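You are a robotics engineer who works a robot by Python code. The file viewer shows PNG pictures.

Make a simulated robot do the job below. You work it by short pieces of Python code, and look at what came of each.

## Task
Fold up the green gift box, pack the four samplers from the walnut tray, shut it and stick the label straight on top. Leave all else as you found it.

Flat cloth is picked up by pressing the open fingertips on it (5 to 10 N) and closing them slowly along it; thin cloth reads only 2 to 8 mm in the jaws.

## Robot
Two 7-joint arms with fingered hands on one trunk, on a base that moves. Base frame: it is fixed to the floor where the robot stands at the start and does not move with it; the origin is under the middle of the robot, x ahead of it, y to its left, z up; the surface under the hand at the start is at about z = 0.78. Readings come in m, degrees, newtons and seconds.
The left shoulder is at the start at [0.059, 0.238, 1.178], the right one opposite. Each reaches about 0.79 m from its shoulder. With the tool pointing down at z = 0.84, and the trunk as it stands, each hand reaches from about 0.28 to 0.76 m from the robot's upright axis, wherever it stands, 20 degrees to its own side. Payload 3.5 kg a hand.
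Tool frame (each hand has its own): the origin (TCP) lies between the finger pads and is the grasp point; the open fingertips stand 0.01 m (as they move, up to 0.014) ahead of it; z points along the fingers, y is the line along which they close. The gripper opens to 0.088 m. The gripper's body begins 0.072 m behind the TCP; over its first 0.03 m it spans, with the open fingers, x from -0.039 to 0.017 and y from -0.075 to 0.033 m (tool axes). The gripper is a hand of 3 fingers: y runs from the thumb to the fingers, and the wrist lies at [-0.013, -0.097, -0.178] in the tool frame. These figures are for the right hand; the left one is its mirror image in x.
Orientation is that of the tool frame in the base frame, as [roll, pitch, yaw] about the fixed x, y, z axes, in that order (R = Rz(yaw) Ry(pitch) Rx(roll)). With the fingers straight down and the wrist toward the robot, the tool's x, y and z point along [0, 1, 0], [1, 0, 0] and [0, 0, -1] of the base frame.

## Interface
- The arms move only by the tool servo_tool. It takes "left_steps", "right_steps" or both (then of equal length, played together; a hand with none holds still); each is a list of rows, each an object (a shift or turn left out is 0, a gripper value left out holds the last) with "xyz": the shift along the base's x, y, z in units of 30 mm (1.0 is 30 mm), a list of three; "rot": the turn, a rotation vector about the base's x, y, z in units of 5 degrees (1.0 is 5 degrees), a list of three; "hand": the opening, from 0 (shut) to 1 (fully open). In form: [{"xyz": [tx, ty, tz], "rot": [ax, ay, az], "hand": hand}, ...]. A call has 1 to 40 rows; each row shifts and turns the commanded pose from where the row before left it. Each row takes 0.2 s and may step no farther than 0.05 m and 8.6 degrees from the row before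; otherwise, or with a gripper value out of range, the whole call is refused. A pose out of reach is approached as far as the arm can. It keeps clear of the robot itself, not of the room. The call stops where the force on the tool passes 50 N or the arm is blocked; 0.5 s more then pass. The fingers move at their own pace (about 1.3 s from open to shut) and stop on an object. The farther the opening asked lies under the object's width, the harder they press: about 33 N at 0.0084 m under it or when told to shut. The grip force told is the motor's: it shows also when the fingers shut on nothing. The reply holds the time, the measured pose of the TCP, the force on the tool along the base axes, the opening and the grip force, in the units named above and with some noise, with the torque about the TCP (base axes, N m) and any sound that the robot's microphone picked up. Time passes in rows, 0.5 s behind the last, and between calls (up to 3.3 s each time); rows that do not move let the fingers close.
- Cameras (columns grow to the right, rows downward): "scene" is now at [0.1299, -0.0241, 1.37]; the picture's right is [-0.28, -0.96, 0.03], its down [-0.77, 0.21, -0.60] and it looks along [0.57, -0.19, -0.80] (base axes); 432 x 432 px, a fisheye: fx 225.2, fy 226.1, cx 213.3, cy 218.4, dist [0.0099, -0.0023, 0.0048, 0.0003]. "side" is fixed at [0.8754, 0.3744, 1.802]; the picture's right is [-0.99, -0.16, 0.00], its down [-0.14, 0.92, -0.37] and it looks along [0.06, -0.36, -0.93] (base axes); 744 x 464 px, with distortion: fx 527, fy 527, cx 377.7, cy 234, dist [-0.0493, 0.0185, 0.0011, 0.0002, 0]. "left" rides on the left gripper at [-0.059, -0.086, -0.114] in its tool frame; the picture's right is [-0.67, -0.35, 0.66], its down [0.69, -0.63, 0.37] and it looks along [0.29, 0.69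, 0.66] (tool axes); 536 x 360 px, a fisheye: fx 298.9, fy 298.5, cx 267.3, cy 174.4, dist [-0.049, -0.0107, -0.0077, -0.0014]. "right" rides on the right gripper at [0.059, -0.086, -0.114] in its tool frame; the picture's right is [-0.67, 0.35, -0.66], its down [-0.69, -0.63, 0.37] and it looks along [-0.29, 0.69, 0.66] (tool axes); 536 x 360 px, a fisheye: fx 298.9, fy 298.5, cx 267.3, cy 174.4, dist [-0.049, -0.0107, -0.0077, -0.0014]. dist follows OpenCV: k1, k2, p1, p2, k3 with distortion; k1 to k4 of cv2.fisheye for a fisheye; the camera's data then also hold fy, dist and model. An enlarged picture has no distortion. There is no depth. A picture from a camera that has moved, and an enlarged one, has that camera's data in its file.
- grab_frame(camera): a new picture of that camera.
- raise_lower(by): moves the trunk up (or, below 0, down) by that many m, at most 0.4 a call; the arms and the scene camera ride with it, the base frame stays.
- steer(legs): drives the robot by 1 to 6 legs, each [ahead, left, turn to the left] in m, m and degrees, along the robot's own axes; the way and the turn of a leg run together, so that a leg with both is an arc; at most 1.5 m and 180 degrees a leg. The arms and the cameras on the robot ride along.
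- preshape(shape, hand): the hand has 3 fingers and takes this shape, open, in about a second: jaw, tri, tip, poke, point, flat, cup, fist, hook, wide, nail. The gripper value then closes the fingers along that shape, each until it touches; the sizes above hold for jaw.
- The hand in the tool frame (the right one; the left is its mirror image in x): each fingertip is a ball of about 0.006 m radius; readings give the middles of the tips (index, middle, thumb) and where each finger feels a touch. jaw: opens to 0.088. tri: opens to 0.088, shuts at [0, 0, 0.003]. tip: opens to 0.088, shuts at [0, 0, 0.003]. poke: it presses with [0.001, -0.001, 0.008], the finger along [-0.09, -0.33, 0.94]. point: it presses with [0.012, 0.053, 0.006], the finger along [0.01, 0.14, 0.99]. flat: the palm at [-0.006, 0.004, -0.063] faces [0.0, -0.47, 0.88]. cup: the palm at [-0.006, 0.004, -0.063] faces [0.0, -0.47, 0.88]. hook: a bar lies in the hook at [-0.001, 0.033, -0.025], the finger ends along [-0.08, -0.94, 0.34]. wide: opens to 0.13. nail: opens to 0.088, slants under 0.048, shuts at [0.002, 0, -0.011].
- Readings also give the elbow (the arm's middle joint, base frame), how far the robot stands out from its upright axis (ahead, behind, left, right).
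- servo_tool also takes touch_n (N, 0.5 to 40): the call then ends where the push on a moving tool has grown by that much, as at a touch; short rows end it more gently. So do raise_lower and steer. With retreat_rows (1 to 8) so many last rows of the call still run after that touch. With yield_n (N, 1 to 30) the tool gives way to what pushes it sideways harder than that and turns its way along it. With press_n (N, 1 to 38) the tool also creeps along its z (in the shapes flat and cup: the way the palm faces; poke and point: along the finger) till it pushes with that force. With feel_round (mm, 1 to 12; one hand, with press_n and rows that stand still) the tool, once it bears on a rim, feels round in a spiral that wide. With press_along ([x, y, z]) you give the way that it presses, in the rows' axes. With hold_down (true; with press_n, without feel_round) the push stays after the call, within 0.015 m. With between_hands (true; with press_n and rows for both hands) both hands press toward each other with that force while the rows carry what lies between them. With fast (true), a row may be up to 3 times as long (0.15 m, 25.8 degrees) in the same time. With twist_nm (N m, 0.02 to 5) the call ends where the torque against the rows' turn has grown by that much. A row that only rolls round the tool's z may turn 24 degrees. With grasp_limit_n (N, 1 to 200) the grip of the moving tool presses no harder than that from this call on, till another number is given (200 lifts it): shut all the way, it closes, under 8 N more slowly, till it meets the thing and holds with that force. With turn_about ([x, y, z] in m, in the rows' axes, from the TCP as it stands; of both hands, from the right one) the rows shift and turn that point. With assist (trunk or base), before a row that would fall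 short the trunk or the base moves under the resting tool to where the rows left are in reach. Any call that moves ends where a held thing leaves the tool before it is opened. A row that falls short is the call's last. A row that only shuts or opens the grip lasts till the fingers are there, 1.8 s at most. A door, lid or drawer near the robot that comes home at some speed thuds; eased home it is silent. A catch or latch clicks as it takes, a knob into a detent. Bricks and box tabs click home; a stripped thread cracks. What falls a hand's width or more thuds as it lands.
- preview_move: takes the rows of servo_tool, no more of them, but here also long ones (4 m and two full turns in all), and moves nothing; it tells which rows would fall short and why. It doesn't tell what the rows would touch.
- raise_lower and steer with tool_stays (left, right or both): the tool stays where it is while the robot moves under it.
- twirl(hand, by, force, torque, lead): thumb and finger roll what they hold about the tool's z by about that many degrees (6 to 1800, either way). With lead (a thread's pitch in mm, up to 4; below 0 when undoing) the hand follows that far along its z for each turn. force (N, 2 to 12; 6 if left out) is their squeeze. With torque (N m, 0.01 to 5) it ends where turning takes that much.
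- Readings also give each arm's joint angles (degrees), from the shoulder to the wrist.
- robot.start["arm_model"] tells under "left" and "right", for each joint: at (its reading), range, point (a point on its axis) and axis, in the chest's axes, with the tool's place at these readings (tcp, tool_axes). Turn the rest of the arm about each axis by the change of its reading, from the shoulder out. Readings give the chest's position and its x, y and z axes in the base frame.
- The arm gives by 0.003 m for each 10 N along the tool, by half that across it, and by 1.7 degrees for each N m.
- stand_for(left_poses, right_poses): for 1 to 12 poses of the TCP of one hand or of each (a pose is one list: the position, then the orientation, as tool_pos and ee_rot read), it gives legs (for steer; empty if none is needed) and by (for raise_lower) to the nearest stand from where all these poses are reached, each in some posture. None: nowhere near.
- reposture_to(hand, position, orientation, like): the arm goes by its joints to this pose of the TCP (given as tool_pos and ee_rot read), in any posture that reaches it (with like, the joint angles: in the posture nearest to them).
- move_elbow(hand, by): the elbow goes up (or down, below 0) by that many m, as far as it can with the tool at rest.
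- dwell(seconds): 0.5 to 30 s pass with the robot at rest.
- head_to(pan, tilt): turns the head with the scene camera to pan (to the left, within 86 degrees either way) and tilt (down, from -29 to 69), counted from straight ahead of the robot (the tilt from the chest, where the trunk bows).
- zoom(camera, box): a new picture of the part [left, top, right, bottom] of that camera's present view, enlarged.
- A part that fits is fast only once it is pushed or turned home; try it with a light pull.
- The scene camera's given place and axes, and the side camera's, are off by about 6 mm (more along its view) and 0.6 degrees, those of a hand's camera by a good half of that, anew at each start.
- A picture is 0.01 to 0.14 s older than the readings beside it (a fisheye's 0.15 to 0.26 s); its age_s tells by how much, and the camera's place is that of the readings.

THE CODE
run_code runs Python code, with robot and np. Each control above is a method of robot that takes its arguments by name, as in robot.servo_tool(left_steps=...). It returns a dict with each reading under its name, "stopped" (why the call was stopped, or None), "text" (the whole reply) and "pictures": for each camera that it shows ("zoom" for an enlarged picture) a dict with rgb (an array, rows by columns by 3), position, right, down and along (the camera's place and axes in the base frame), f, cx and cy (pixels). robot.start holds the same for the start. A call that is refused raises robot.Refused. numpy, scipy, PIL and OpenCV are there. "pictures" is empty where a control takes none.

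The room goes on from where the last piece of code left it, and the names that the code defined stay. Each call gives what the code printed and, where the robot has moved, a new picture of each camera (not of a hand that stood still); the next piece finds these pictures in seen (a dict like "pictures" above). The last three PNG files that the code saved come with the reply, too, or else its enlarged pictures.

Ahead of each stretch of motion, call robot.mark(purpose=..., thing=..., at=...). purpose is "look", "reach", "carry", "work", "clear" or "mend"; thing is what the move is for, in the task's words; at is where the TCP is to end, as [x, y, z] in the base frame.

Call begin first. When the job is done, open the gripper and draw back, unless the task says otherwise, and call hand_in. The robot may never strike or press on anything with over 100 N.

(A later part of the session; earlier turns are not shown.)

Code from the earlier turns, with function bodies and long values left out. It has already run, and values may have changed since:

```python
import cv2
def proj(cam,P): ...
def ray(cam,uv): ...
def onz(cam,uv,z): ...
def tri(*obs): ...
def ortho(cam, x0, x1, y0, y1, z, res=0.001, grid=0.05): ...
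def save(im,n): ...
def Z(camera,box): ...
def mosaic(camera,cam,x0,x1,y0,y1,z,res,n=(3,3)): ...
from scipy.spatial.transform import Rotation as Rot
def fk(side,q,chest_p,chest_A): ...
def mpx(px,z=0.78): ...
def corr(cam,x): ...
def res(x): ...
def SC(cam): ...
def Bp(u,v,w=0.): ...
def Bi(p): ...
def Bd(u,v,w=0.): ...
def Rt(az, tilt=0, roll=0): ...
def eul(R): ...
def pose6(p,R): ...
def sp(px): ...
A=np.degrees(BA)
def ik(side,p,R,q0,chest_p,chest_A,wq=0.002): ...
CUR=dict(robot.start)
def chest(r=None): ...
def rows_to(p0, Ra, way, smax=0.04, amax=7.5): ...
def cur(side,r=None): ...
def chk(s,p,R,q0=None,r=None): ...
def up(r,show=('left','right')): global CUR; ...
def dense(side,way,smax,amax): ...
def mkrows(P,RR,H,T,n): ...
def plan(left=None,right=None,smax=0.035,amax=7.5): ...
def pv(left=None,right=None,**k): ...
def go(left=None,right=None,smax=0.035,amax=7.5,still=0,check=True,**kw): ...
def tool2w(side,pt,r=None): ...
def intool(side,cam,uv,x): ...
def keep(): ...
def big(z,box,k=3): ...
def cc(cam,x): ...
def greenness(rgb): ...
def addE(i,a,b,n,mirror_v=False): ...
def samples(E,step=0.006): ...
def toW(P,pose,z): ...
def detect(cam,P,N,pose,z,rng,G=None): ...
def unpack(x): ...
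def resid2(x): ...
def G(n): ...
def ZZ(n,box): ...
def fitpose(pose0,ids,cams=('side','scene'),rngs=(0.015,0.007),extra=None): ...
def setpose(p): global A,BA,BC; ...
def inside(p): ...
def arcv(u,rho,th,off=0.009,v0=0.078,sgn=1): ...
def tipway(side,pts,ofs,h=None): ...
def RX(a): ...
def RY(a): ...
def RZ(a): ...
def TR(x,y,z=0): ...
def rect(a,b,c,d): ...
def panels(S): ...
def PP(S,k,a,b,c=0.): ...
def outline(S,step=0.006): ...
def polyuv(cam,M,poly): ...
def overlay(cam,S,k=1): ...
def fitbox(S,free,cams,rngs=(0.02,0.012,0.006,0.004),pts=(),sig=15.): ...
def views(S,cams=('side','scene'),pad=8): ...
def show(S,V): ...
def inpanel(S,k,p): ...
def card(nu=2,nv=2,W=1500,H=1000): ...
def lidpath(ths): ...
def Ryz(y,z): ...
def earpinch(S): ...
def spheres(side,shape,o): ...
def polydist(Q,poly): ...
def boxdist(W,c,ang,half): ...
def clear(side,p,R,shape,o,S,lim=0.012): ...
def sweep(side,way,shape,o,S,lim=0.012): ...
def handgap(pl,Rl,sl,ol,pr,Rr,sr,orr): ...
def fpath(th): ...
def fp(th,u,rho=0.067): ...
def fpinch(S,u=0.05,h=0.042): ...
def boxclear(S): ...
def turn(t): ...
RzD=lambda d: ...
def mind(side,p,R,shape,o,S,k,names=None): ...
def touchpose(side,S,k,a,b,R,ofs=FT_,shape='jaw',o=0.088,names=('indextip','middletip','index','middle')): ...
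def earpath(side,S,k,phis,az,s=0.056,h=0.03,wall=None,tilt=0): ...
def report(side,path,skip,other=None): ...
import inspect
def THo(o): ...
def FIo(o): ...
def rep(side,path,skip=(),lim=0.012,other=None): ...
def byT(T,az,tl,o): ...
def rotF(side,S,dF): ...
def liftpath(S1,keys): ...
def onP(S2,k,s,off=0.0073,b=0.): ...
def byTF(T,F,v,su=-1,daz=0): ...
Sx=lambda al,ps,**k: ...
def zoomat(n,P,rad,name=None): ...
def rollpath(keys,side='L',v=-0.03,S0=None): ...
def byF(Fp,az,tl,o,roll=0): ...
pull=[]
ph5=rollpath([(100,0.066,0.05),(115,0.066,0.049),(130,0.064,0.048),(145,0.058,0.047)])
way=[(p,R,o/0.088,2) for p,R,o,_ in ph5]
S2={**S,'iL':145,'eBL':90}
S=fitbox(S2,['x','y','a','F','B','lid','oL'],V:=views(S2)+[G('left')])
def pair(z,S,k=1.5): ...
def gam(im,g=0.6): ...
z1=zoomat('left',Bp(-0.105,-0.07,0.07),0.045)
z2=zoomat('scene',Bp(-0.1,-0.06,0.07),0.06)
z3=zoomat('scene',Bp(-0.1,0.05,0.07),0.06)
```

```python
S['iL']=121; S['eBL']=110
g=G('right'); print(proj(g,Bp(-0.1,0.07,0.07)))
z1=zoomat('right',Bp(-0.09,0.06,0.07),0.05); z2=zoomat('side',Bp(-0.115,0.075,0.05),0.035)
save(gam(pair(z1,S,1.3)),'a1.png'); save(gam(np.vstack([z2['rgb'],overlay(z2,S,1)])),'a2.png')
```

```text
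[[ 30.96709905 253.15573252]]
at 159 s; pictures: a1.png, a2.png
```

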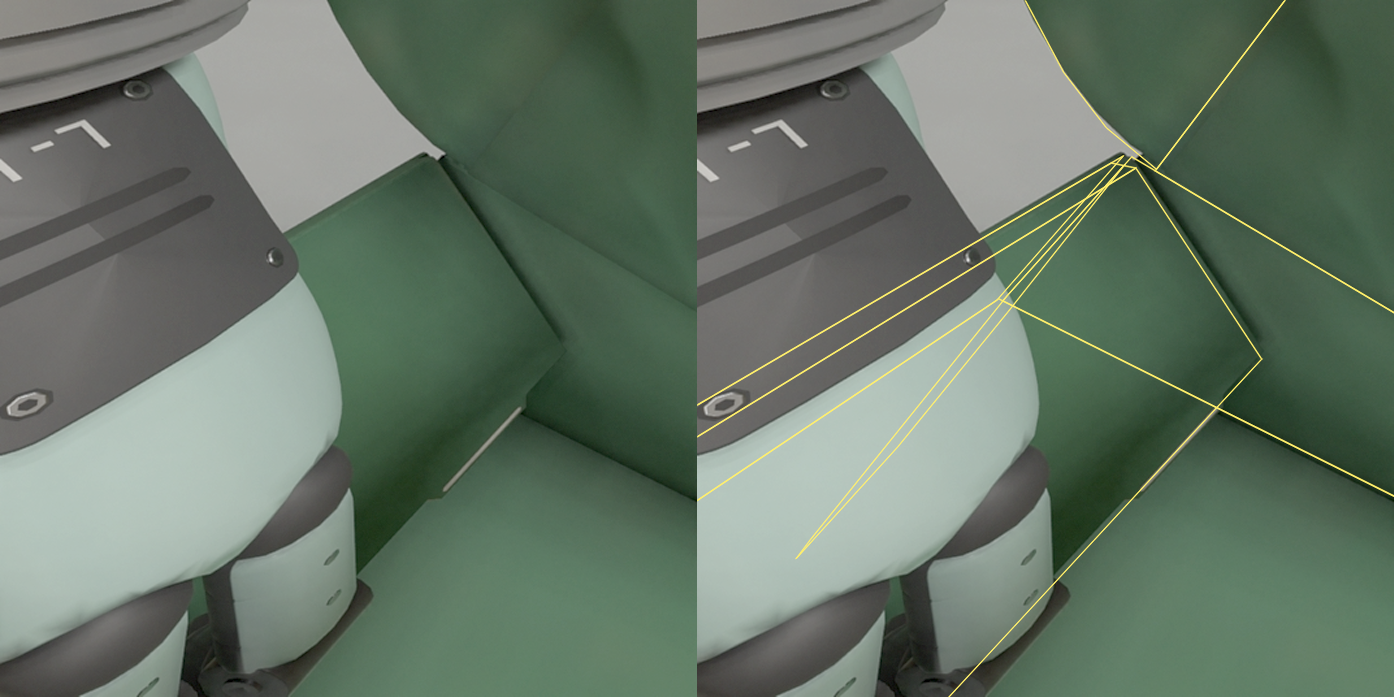

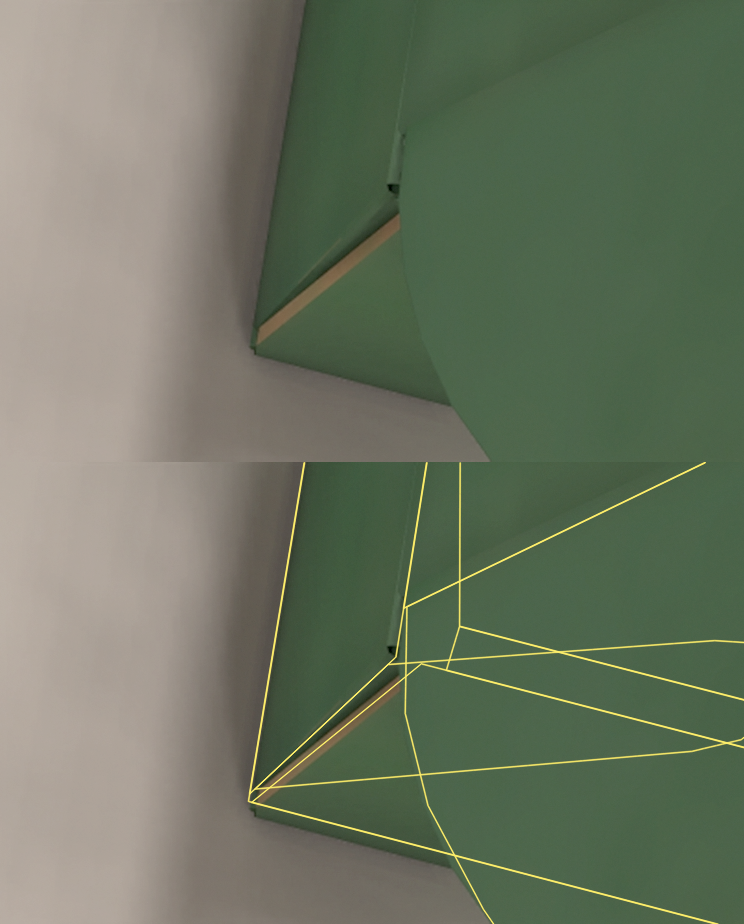

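```python
src=inspect.getsource(panels).replace("RY(-su*g('i'+e)/2); out","RY(-su*(g('i'+e)/2+g('k'+e))); out").replace("RY(-su*g('i'+e)/2),[","RY(-su*(g('i'+e)/2-g('k'+e))),[")
PSRC=src; exec(src)
S['eBL']=90; S['kL']=-25
z1=zoomat('left',Bp(-0.115,-0.078,0.08),0.022); z2=zoomat('scene',Bp(-0.11,-0.075,0.08),0.03)
save(gam(pair(z1,S,1.3)),'a1.png'); save(gam(pair(z2,S,1.6)),'a2.png')
```

```text
at 159 s; pictures: a1.png, a2.png
```

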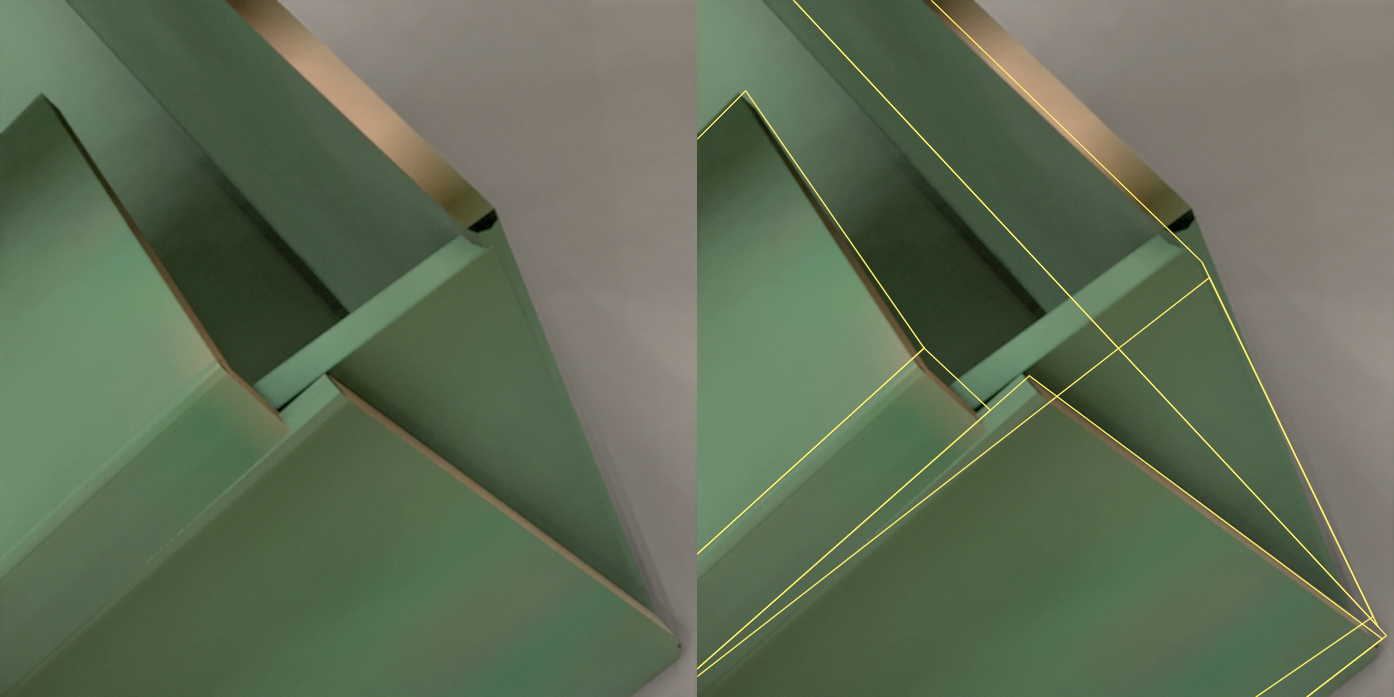

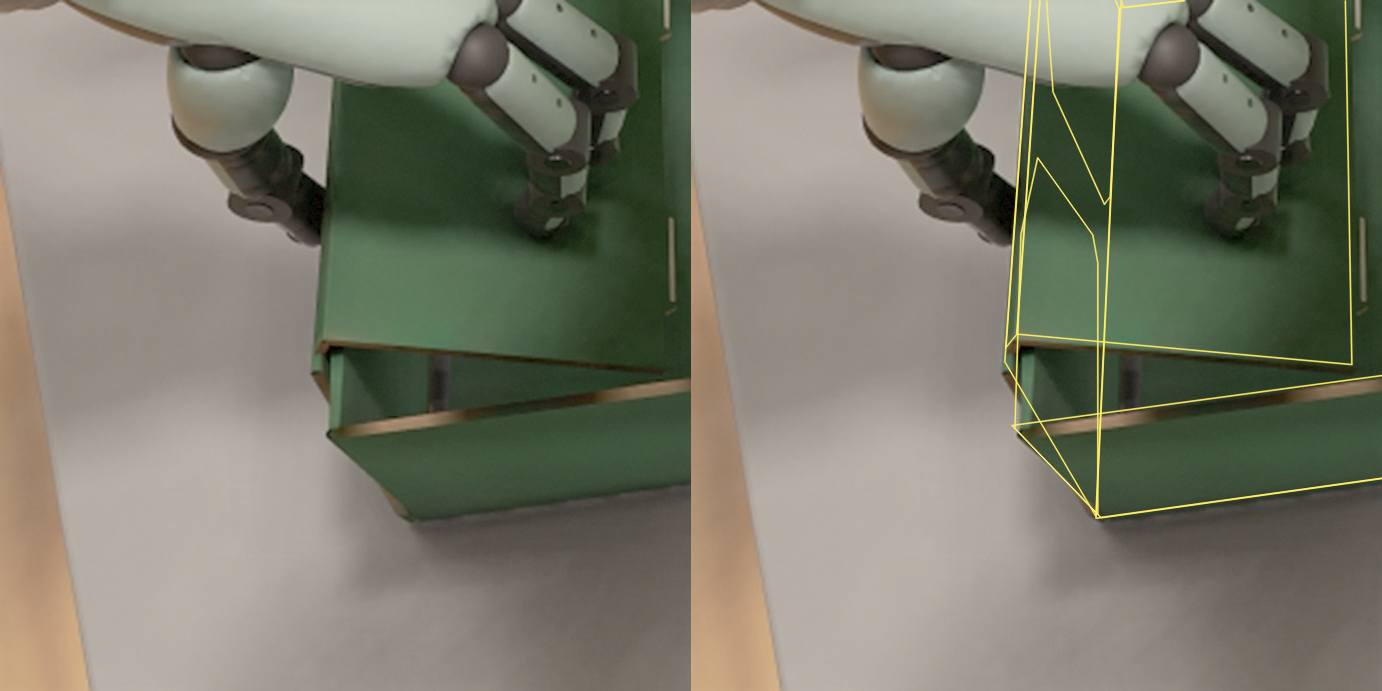

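```python
U0=-0.1175
def kTF(T,F,v=-0.033,su=-1,u0=None):
    u0=U0 if u0 is None else u0
    return byTF((u0-su*T[0],T[1]),(u0-su*F[0],F[1]),v,su)
keys=[kTF((-0.0066,0.076),(0.034,0.081)),kTF((-0.0070,0.082),(0.022,0.090)),kTF((-0.0064,0.088),(0.013,0.0935)),kTF((-0.0053,0.0915),(0.0072,0.0948))]
for p,R,o in keys: print(Bi(p).round(4),round(o,4),round(np.degrees(np.arcsin(R[2,1])),1))
way=[(p,R,o/0.088 if o>0.002 else 0,2) for p,R,o in keys]
robot.mark(purpose='work',thing='top of the left side wall',at=[float(x) for x in way[-1][0]])
r=go(left=way,still=3,grasp_limit_n=25)
print(CUR['left_fingertips'])
S2={**S,'iL':82,'kL':-12}
S=fitbox(S2,['x','y','a','F','B','lid','oL'],V:=views(S2)+[G('left')])
z1=zoomat('left',Bp(-0.115,-0.07,0.08),0.04); z2=zoomat('scene',Bp(-0.11,-0.075,0.08),0.03)
save(gam(pair(z1,S,1.3)),'a1.png'); save(gam(pair(z2,S,1.6)),'a2.png')
```

```text
[-0.104  -0.033   0.0805] 0.0289 7.0
[-0.1105 -0.033   0.0879] 0.0181 15.4
[-0.1147 -0.033   0.0927] 0.0082 15.8
[-0.1171 -0.033   0.0951] 0.0009 14.8
t 161.8 stopped: None
   left_mean force : [-0.03, 0.74, 1.24]
   left_touch : [[-0.0078, 0.0115, 0.0097], None, [-0.0008, -0.0081, 0.0062]]
   right_mean force : [0.0, -0.4, 0.33]
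   left joints allow a turn about the tool's z of : [190.0, -130.0]
   left [0.4831, 0.0966, 0.8748] box [-0.1159 -0.0337  0.0948] rot [165.4, -0.2, -6.9] F [0.2, 0.5, 1.4] open 0.0201 grip 5.2 q [51.2, 44.2, -46.0, 84.1, 129.0, -76.2, -46.1]
[[-0.0045, 0.011, 0.0021], [0.0098, 0.0142, 0.0026], [-0.0013, -0.0129, 0.0008]]
{'x': 0.4996, 'y': -0.0265, 'a': -96.4, 'F': 77.4, 'B': 88.1, 'lid': 9.8, 'oL': 81.8} sd [0.  0.  0.  0.1 0.3 0.4 0.1] n 695 med 0.61
at 162 s; pictures: scene, left, side, a1.png, a2.png
```

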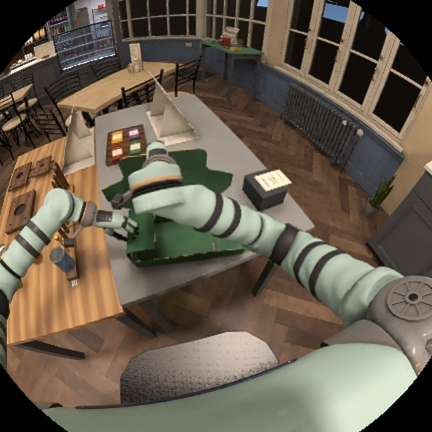

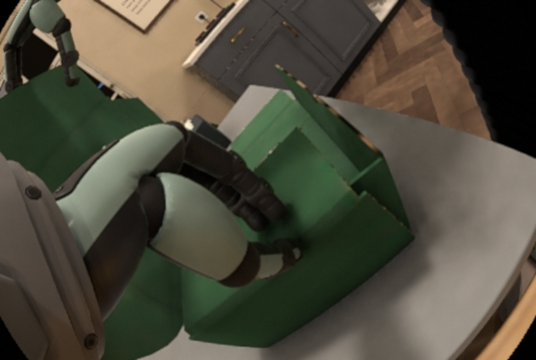

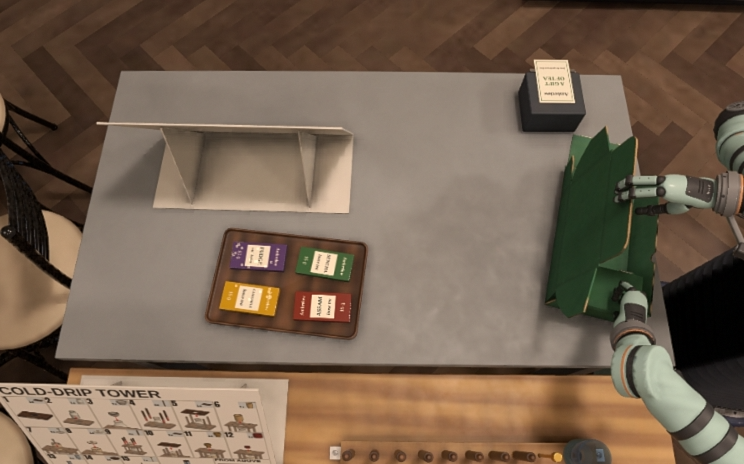

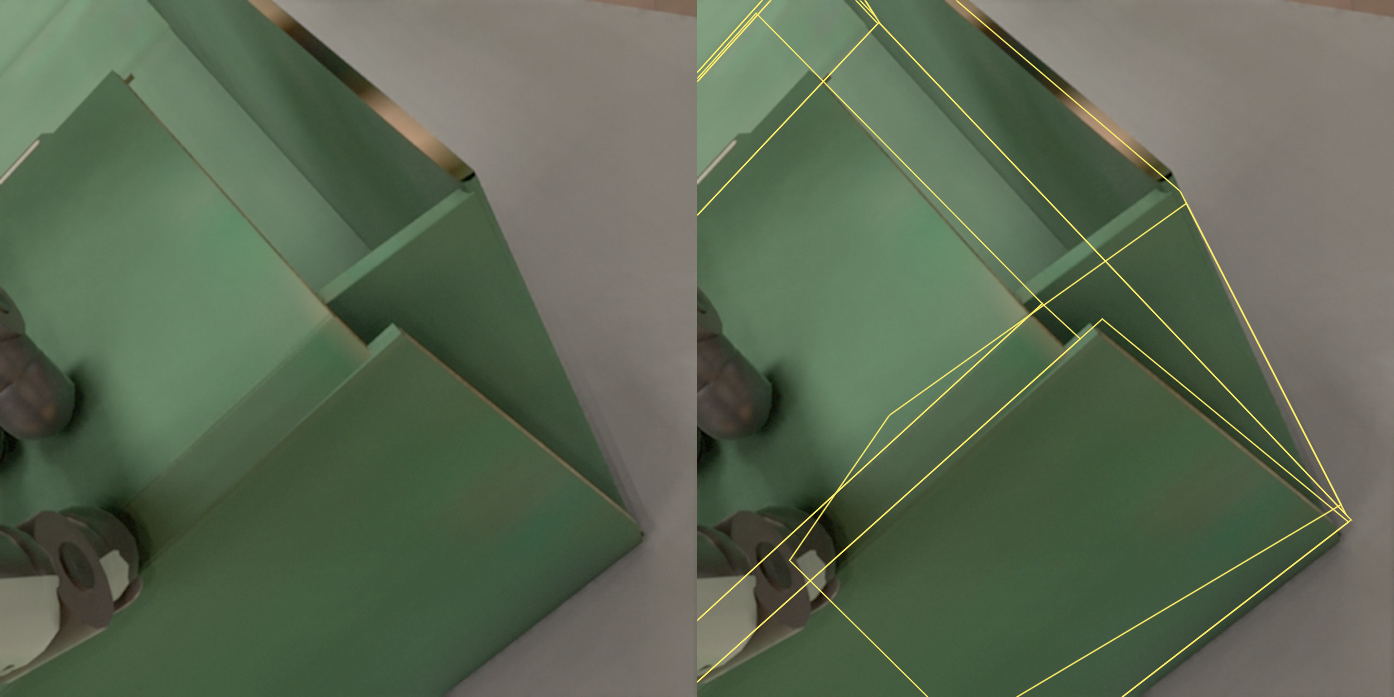

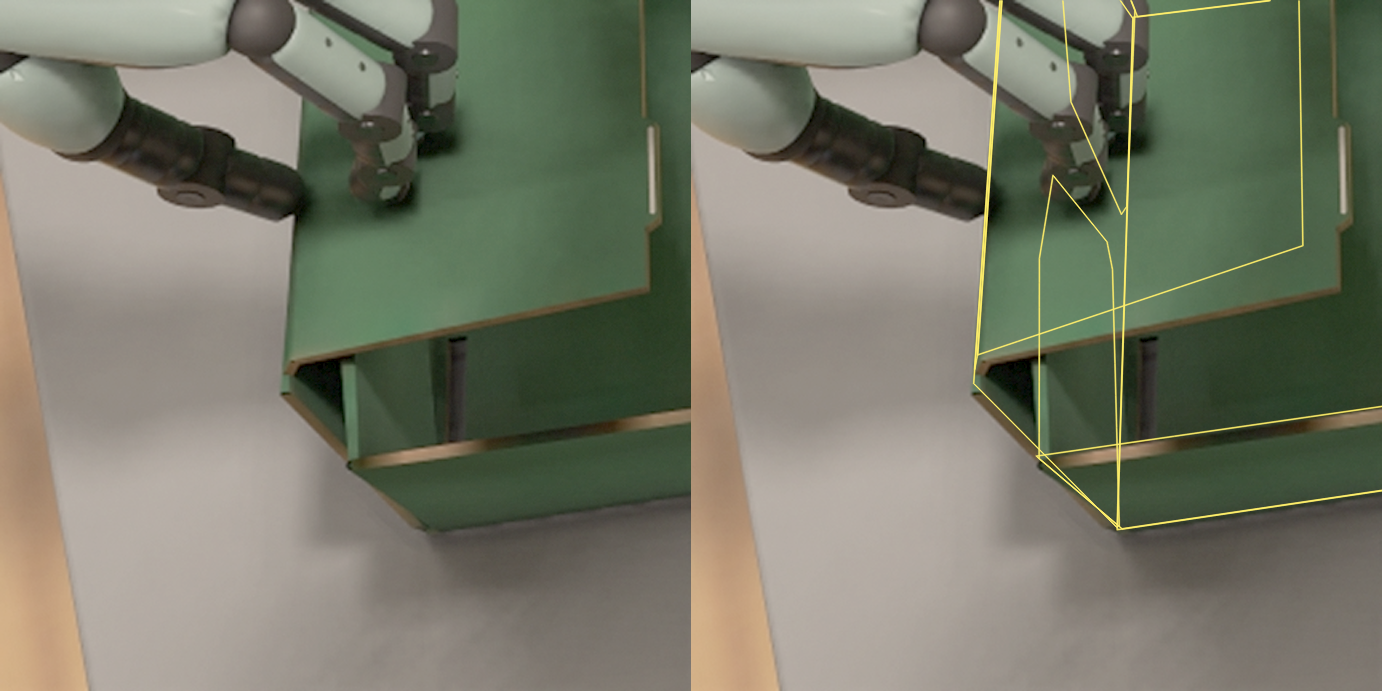

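```python
setpose([S['x'],S['y'],np.radians(S['a'])])
def tips(side):
    p,R=cur(side); return np.array([Bi(p+R@np.array(t)) for t in CUR[side+'_fingertips']]).round(4)
def touchn(side):
    p,R=cur(side); out=[]
    for t,c in zip(CUR.get(side+'_touch',[None]*3),CUR[side+'_fingertips']):
        out.append(None if t is None else (Bi(p+R@np.array(t)).round(4),(Bi(p+R@np.array(t))-Bi(p+R@np.array(c))).round(4)))
    return out
print(tips('left'),touchn('left'))
p,R=cur('left'); th=np.array(CUR['left_fingertips'][2]); T0=p+R@th; R1=Rt(A,7)
w1=(T0+Bd(0.0025,0,0.0035)-R1@th,R1,None,2); w2=(w1[0]+[0,0,-0.006],R1,None,3)
robot.mark(purpose='work',thing='top of the left side wall',at=[float(x) for x in w2[0]])
r=go(left=[w1,w2],touch_n=12,still=2)
print(tips('left'),touchn('left'))
S=fitbox(S,['x','y','a','F','B','lid','oL'],V:=views(S)+[G('left')])
z1=zoomat('left',Bp(-0.115,-0.06,0.08),0.04); z2=zoomat('scene',Bp(-0.11,-0.06,0.08),0.03)
save(gam(pair(z1,S,1.3)),'a1.png'); save(gam(pair(z2,S,1.6)),'a2.png')
```

```text
[[-0.1093 -0.0346  0.0955]
 [-0.106  -0.0204  0.0959]
 [-0.1328 -0.0312  0.0908]] [(array([-0.107 , -0.0379,  0.0883]), array([ 0.0024, -0.0033, -0.0072])), None, (array([-0.1267, -0.0307,  0.0868]), array([ 0.006 ,  0.0005, -0.004 ]))]
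t 163.7 stopped: stopped in row 7 (left hand): the force on the tool changed by as much as was asked; the commanded pose now lies on the row's line, as far along as the tool got
   left_mean force : [0.36, 0.6, 12.76]
   right_mean force : [-1.34, -0.01, 0.8]
   left joints allow a turn about the tool's z of : [130.0, -120.0]
   stopped in row 7 (left hand) : the force on the tool changed by as much as was asked; the commanded pose now lies on the row's line, as far along as the tool got
   left [0.4839, 0.0929, 0.8751] box [-0.1169 -0.0288  0.0951] rot [173.3, 0.3, -6.5] F [0.8, -0.6, 2.9] open 0.0082 grip 15.0 q [55.9, 44.5, -50.5, 86.1, 123.2, -76.7, -37.8]
[[-0.1119 -0.0336  0.0937]
 [-0.1101 -0.02    0.0943]
 [-0.1199 -0.029   0.0946]] [(array([-0.1043, -0.0367,  0.0868]), array([ 0.0075, -0.0031, -0.0068])), None, (array([-0.1242, -0.0296,  0.088 ]), array([-0.0043, -0.0006, -0.0066]))]
{'x': 0.4994, 'y': -0.0267, 'a': -96.3, 'F': 76.4, 'B': 88.2, 'lid': 9.7, 'oL': 82.3} sd [0.  0.  0.  0.1 0.3 0.4 0.1] n 695 med 0.59
at 164 s; pictures: scene, left, side, a1.png, a2.png
```

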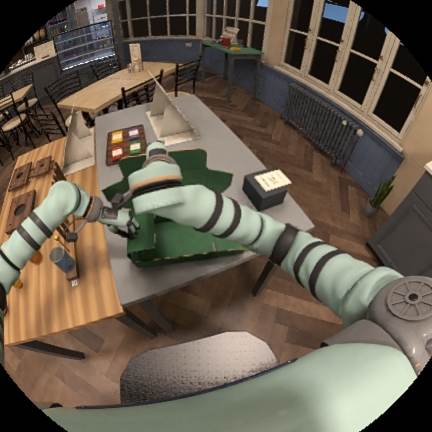

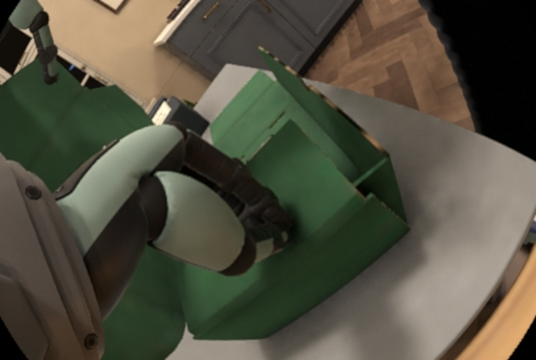

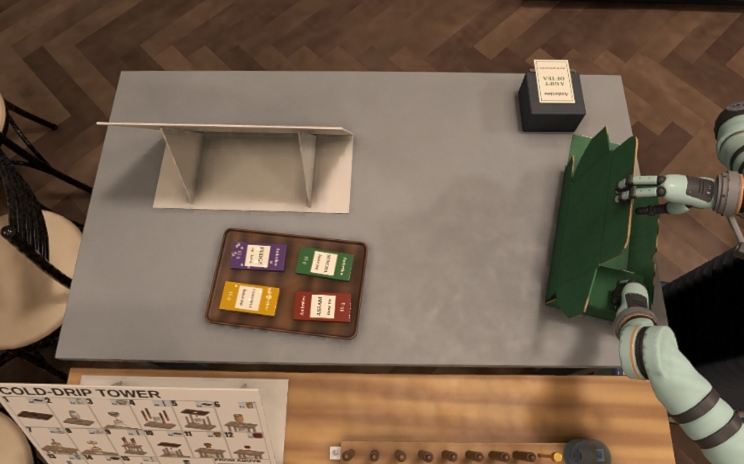

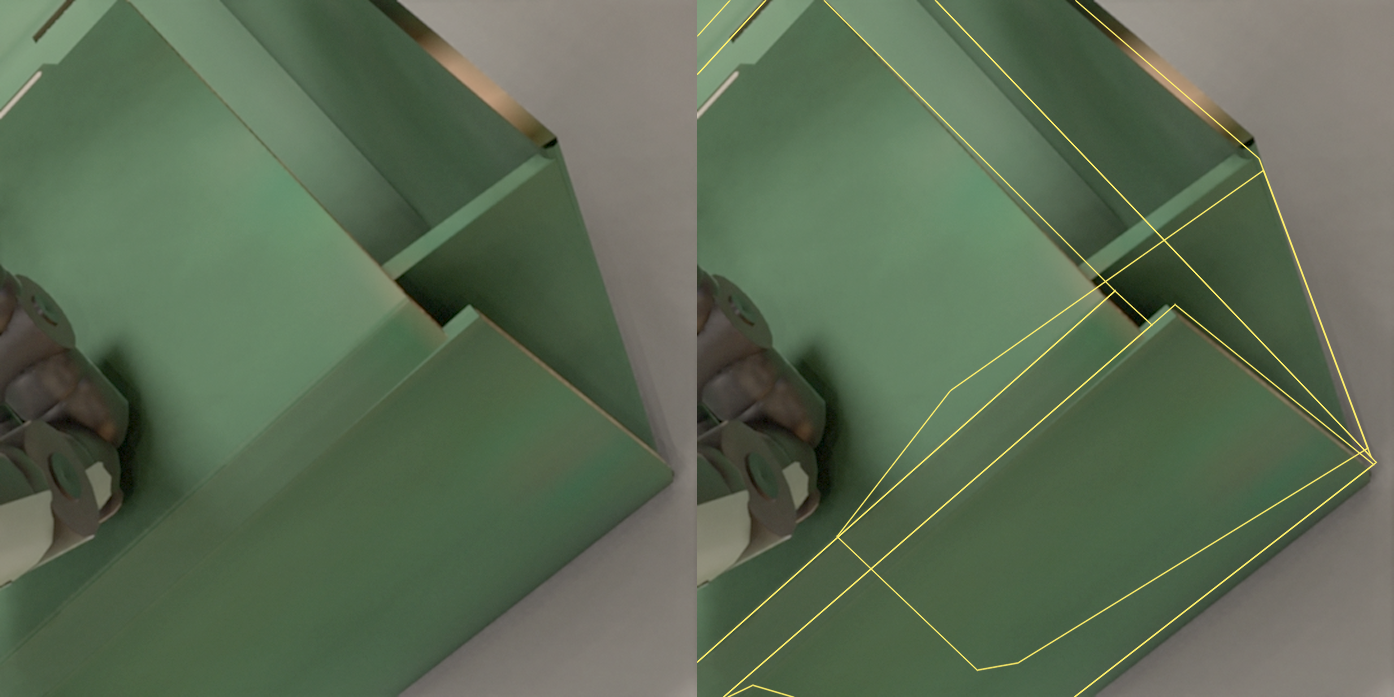

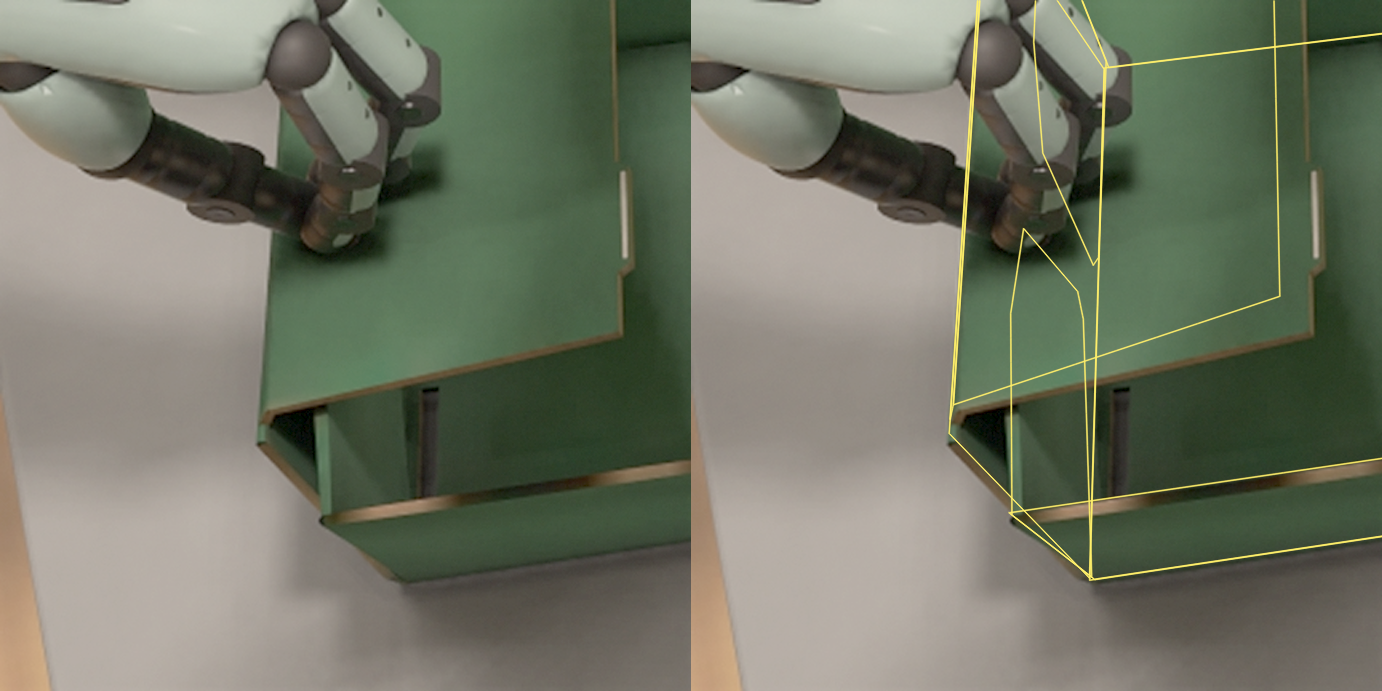

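```python
setpose([S['x'],S['y'],np.radians(S['a'])])
p,R=cur('left'); F0=np.array([-0.1112,0.0935]); v=-0.03
k1=byTF(F0+[-0.0200,0.0000],F0,v); k2=byTF(F0+[-0.0290,-0.006],F0+[0,-0.0005],v); k3=byTF(F0+[-0.0262,-0.0155],F0+[0,-0.001],v)
for p_,R_,o in(k1,k2,k3): print(Bi(p_).round(4),round(o,4),round(np.degrees(np.arcsin(R_[2,1])),1))
robot.mark(purpose='mend',thing='left side wall of the green gift box',at=[float(x) for x in k3[0]+Bd(0.016,0,-0.002)])
r=go(left=[(k1[0],k1[1],0.1,1.5),(k2[0],k2[1],0.2,1.5),(k3[0],k3[1],0.2,2.5)],still=1)
print(tips('left'),touchn('left'))
S=fitbox(S,['x','y','a','F','B','lid','oL'],V:=views(S)+[G('left')])
z1=zoomat('left',Bp(-0.115,-0.06,0.08),0.04); z2=zoomat('scene',Bp(-0.11,-0.06,0.08),0.03)
save(gam(pair(z1,S,1.3)),'a1.png'); save(gam(pair(z2,S,1.6)),'a2.png')
```

```text
[-0.1212 -0.03    0.0955] 0.008 0.0
[-0.1261 -0.03    0.0922] 0.0175 10.7
[-0.1253 -0.03    0.087 ] 0.0179 29.0
t 166.0 stopped: None
   left_touch : [[-0.0067, 0.0156, 0.0101], [0.0088, 0.0169, 0.0108], None]
   left joints allow a turn about the tool's z of : [190.0, -50.0]
   left [0.4838, 0.1022, 0.869] box [-0.1264 -0.0295  0.089 ] rot [150.7, -0.3, -6.1] F [0.2, 0.8, 5.7] open 0.0187 grip 0.1 q [44.0, 40.9, -38.1, 76.9, 141.6, -79.4, -59.3]
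[[-0.1113 -0.0351  0.0931]
 [-0.1085 -0.0197  0.0942]
 [-0.1384 -0.0301  0.0786]] [(array([-0.1078, -0.0362,  0.0878]), array([ 0.0034, -0.0011, -0.0053])), (array([-0.1064, -0.0207,  0.0879]), array([ 0.0021, -0.001 , -0.0063])), None]
{'x': 0.4991, 'y': -0.028, 'a': -96.3, 'F': 77.1, 'B': 89.2, 'lid': 8.4, 'oL': 83.3} sd [0.  0.  0.  0.1 0.3 0.4 0.1] n 659 med 0.56
at 166 s; pictures: scene, left, side, a1.png, a2.png
```

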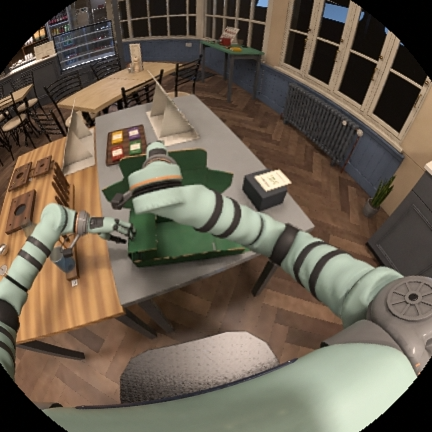

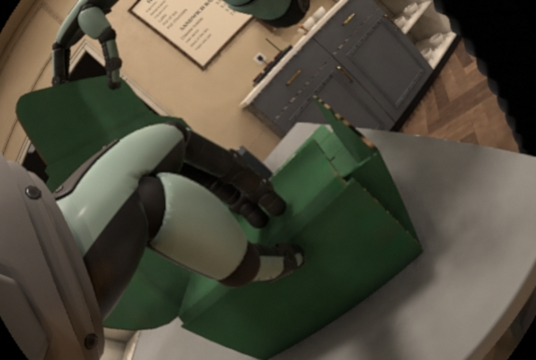

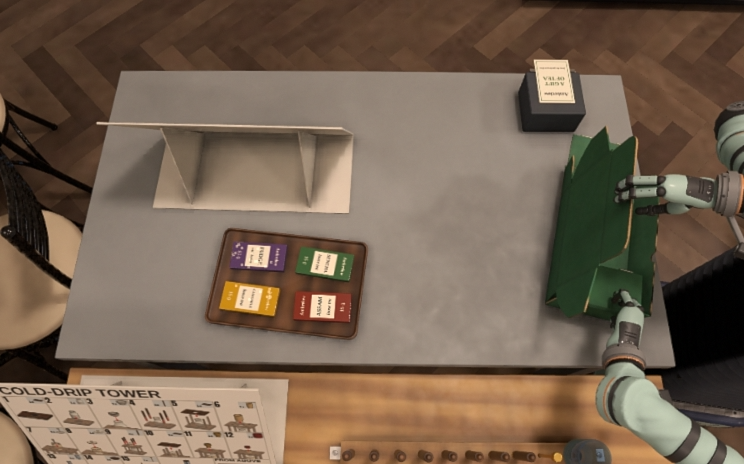

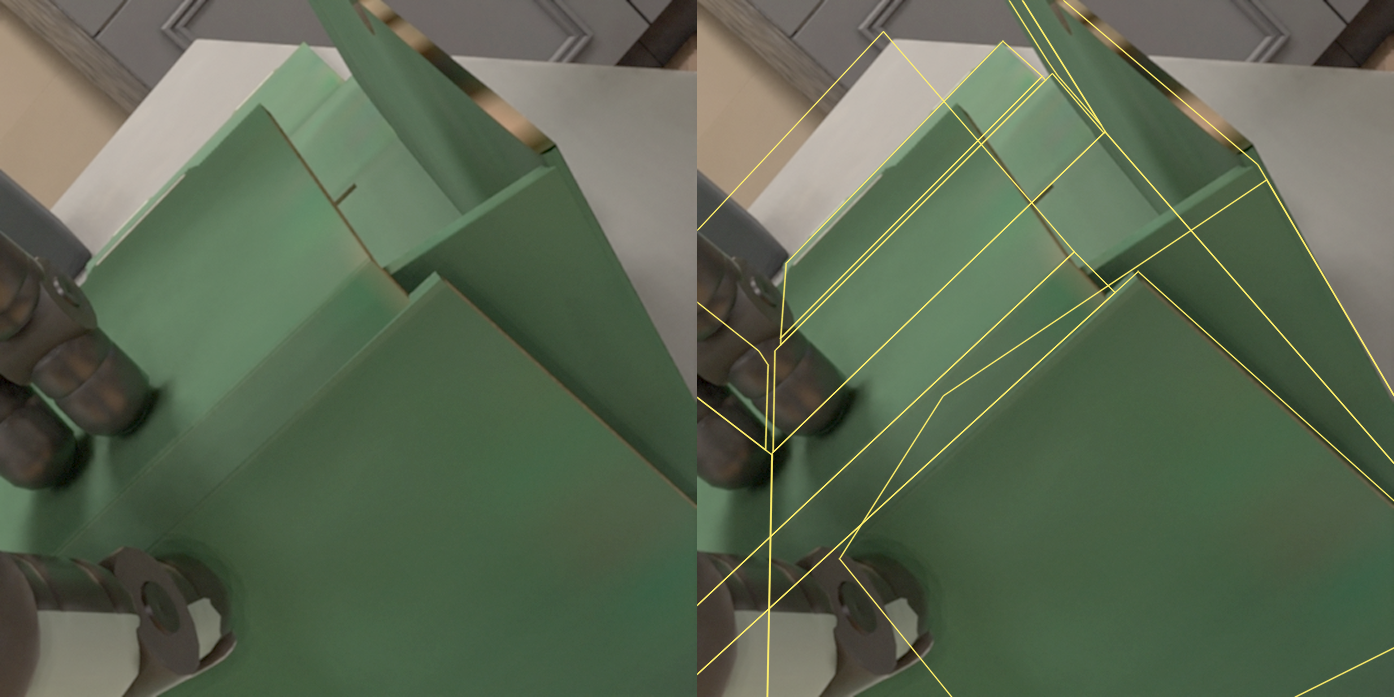

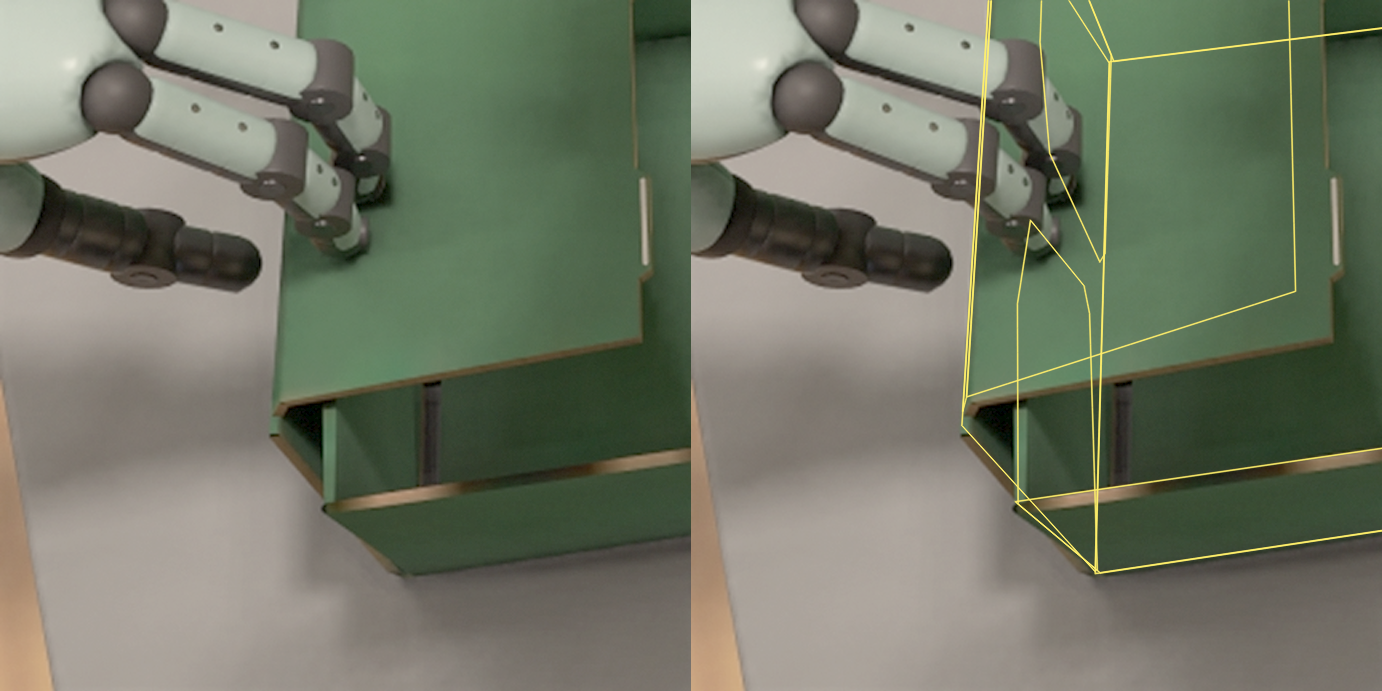

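```python
p,R=cur('left')
robot.mark(purpose='work',thing='left side wall of the green gift box',at=[float(x) for x in p+Bd(0.017,0,-0.002)])
r=go(left=[(p+Bd(0.002,0,0),R,0.15,2),(p+Bd(0.017,0,0),R,None,4)],still=2,press_n=20,press_along=[0,0,-1],hold_down=True)
print(tips('left'),touchn('left'))
S2={**S,'oL':91,'iL':95}
S=fitbox(S2,['x','y','a','F','B','lid','oL'],V:=views(S2)+[G('left')])
z1=zoomat('left',Bp(-0.105,-0.06,0.08),0.04); z2=zoomat('scene',Bp(-0.10,-0.06,0.08),0.03)
save(gam(pair(z1,S,1.3)),'a1.png'); save(gam(pair(z2,S,1.6)),'a2.png')
```

```text
t 167.8 stopped: None
   left_mean force : [0.99, 6.02, 17.41]
   left_still pressing with : 20
   left_touch : [[-0.0075, 0.0131, 0.0092], [0.0117, 0.0125, 0.0091], [0.0, -0.0048, 0.0041]]
   right_mean force : [0.15, 0.1, 0.07]
   left joints allow a turn about the tool's z of : [190.0, -50.0]
   left [0.4824, 0.0887, 0.8664] box [-0.1128 -0.0295  0.0864] rot [150.6, -0.3, -5.9] F [0.5, 5.0, 18.1] open 0.0161 grip 5.1 q [44.2, 39.1, -38.6, 76.9, 139.7, -77.8, -59.0]
[[-0.0998 -0.0345  0.0908]
 [-0.0984 -0.0195  0.0915]
 [-0.1182 -0.0292  0.0822]] [(array([-0.0968, -0.0369,  0.0848]), array([ 0.003 , -0.0023, -0.006 ])), (array([-0.0975, -0.0177,  0.0847]), array([ 0.0009,  0.0018, -0.0068])), (array([-0.115 , -0.0294,  0.0805]), array([ 0.0032, -0.0003, -0.0018]))]
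{'x': 0.4981, 'y': -0.0328, 'a': -96.8, 'F': 80.2, 'B': 88.6, 'lid': 9.3, 'oL': 89.4} sd [0.  0.  0.  0.1 0.3 0.4 0.2] n 652 med 0.74
at 168 s; pictures: scene, left, side, a1.png, a2.png
```

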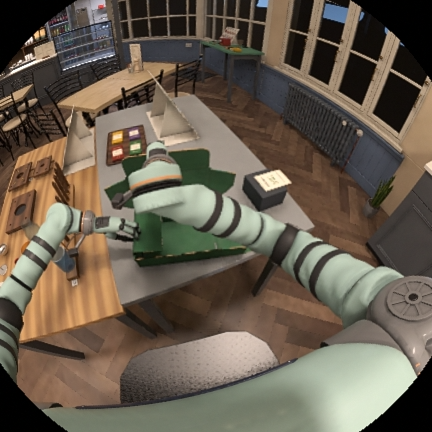

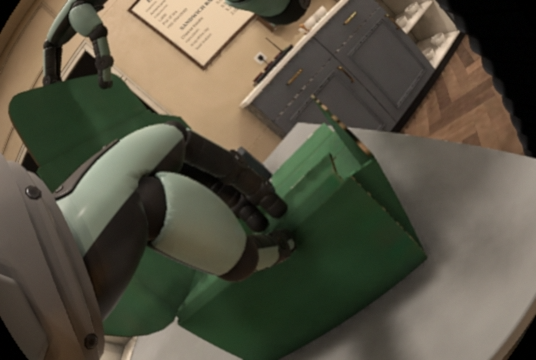

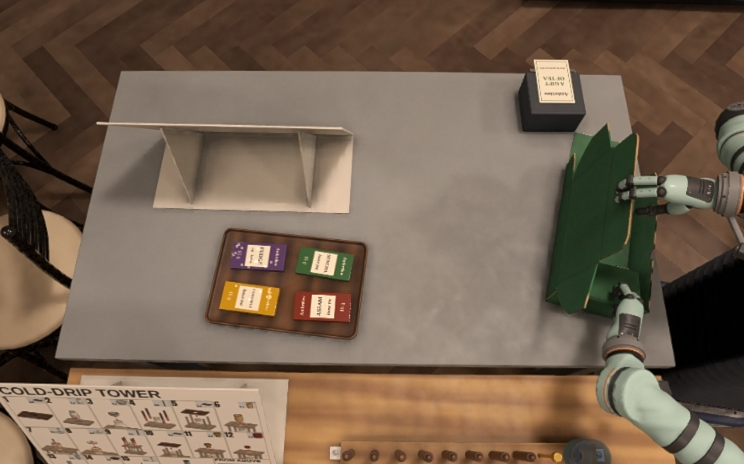

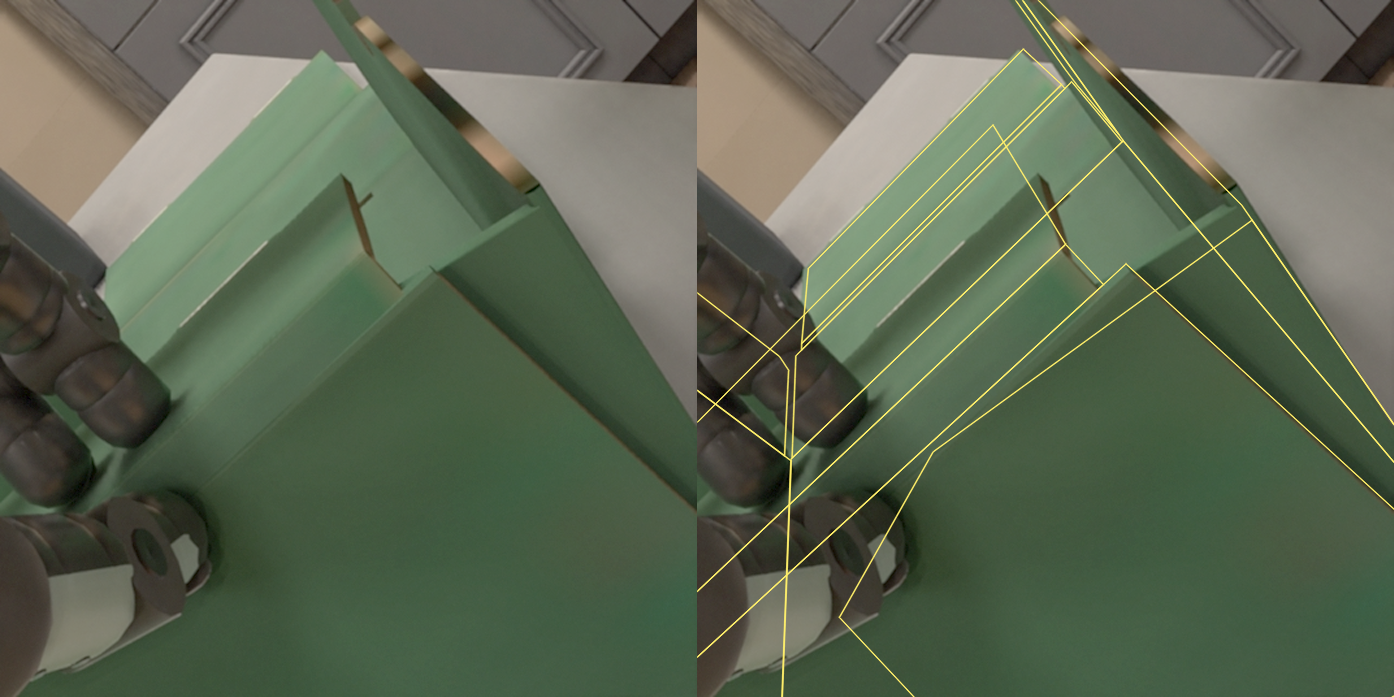

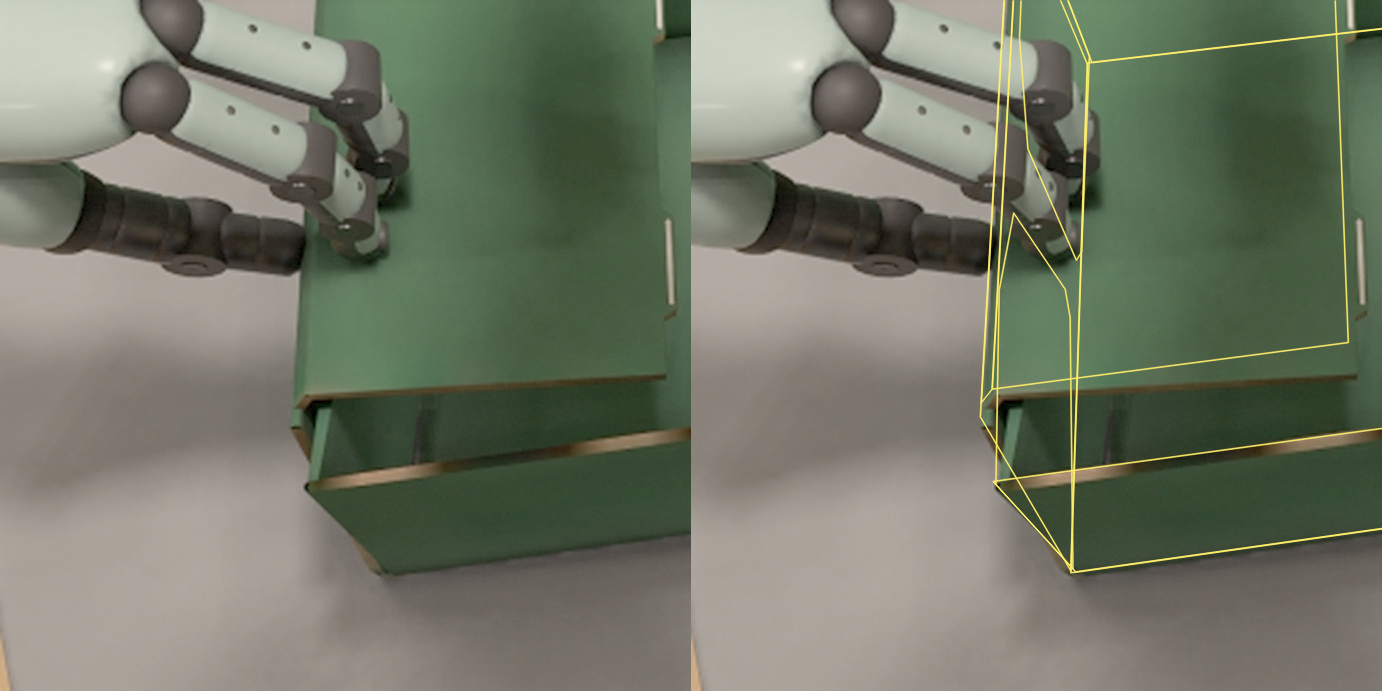

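```python
setpose([S['x'],S['y'],np.radians(S['a'])])
p,R=cur('left'); R1=Rot.from_rotvec(np.radians(4)*Bd(0,1,0)).as_matrix()@R; print(np.degrees(np.arcsin(R1[2,1])))
robot.mark(purpose='work',thing='top of the left side wall',at=[float(x) for x in p+[0,0,-0.006]])
r=go(left=[(p+[0,0,-0.006],R1,None,4)],still=3)
print(tips('left'),touchn('left'))
S2={**S,'oL':91,'iL':125,'kL':-8,'F':82}
S=fitbox(S2,['x','y','a','F','B','lid','oL'],V:=views(S2)+[G('left')])
z1=zoomat('left',Bp(-0.11,-0.06,0.08),0.04); z2=zoomat('scene',Bp(-0.10,-0.06,0.08),0.03)
save(gam(pair(z1,S,1.3)),'a1.png'); save(gam(pair(z2,S,1.6)),'a2.png')
```

```text
25.399847182248752
t 169.3 stopped: None
   left_mean force : [1.66, 5.42, 33.08]
   left_touch : [[-0.008, 0.0145, 0.0095], [0.0111, 0.0134, 0.0096], [-0.0011, -0.0044, 0.0035]]
   right_mean force : [0.33, 0.12, 0.2]
   left joints allow a turn about the tool's z of : [190.0, -50.0]
   left [0.4824, 0.0886, 0.8666] box [-0.1187 -0.0299  0.0866] rot [154.0, -0.3, -6.2] F [1.3, 4.7, 34.1] open 0.0167 grip 5.0 q [45.8, 39.8, -40.3, 77.8, 136.9, -77.2, -56.6]
[[-0.1049 -0.0349  0.0893]
 [-0.1044 -0.0197  0.0913]
 [-0.1253 -0.0309  0.0826]] [(array([-0.1014, -0.0378,  0.0844]), array([ 0.0034, -0.0028, -0.0049])), (array([-0.1026, -0.0187,  0.0839]), array([ 0.0018,  0.0011, -0.0074])), (array([-0.1211, -0.031 ,  0.0815]), array([ 0.0042, -0.0002, -0.0011]))]
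{'x': 0.4982, 'y': -0.033, 'a': -96.8, 'F': 80.5, 'B': 89.1, 'lid': 8.9, 'oL': 89.7} sd [0.  0.  0.  0.1 0.3 0.4 0.2] n 660 med 0.57
at 169 s; pictures: scene, left, side, a1.png, a2.png
```

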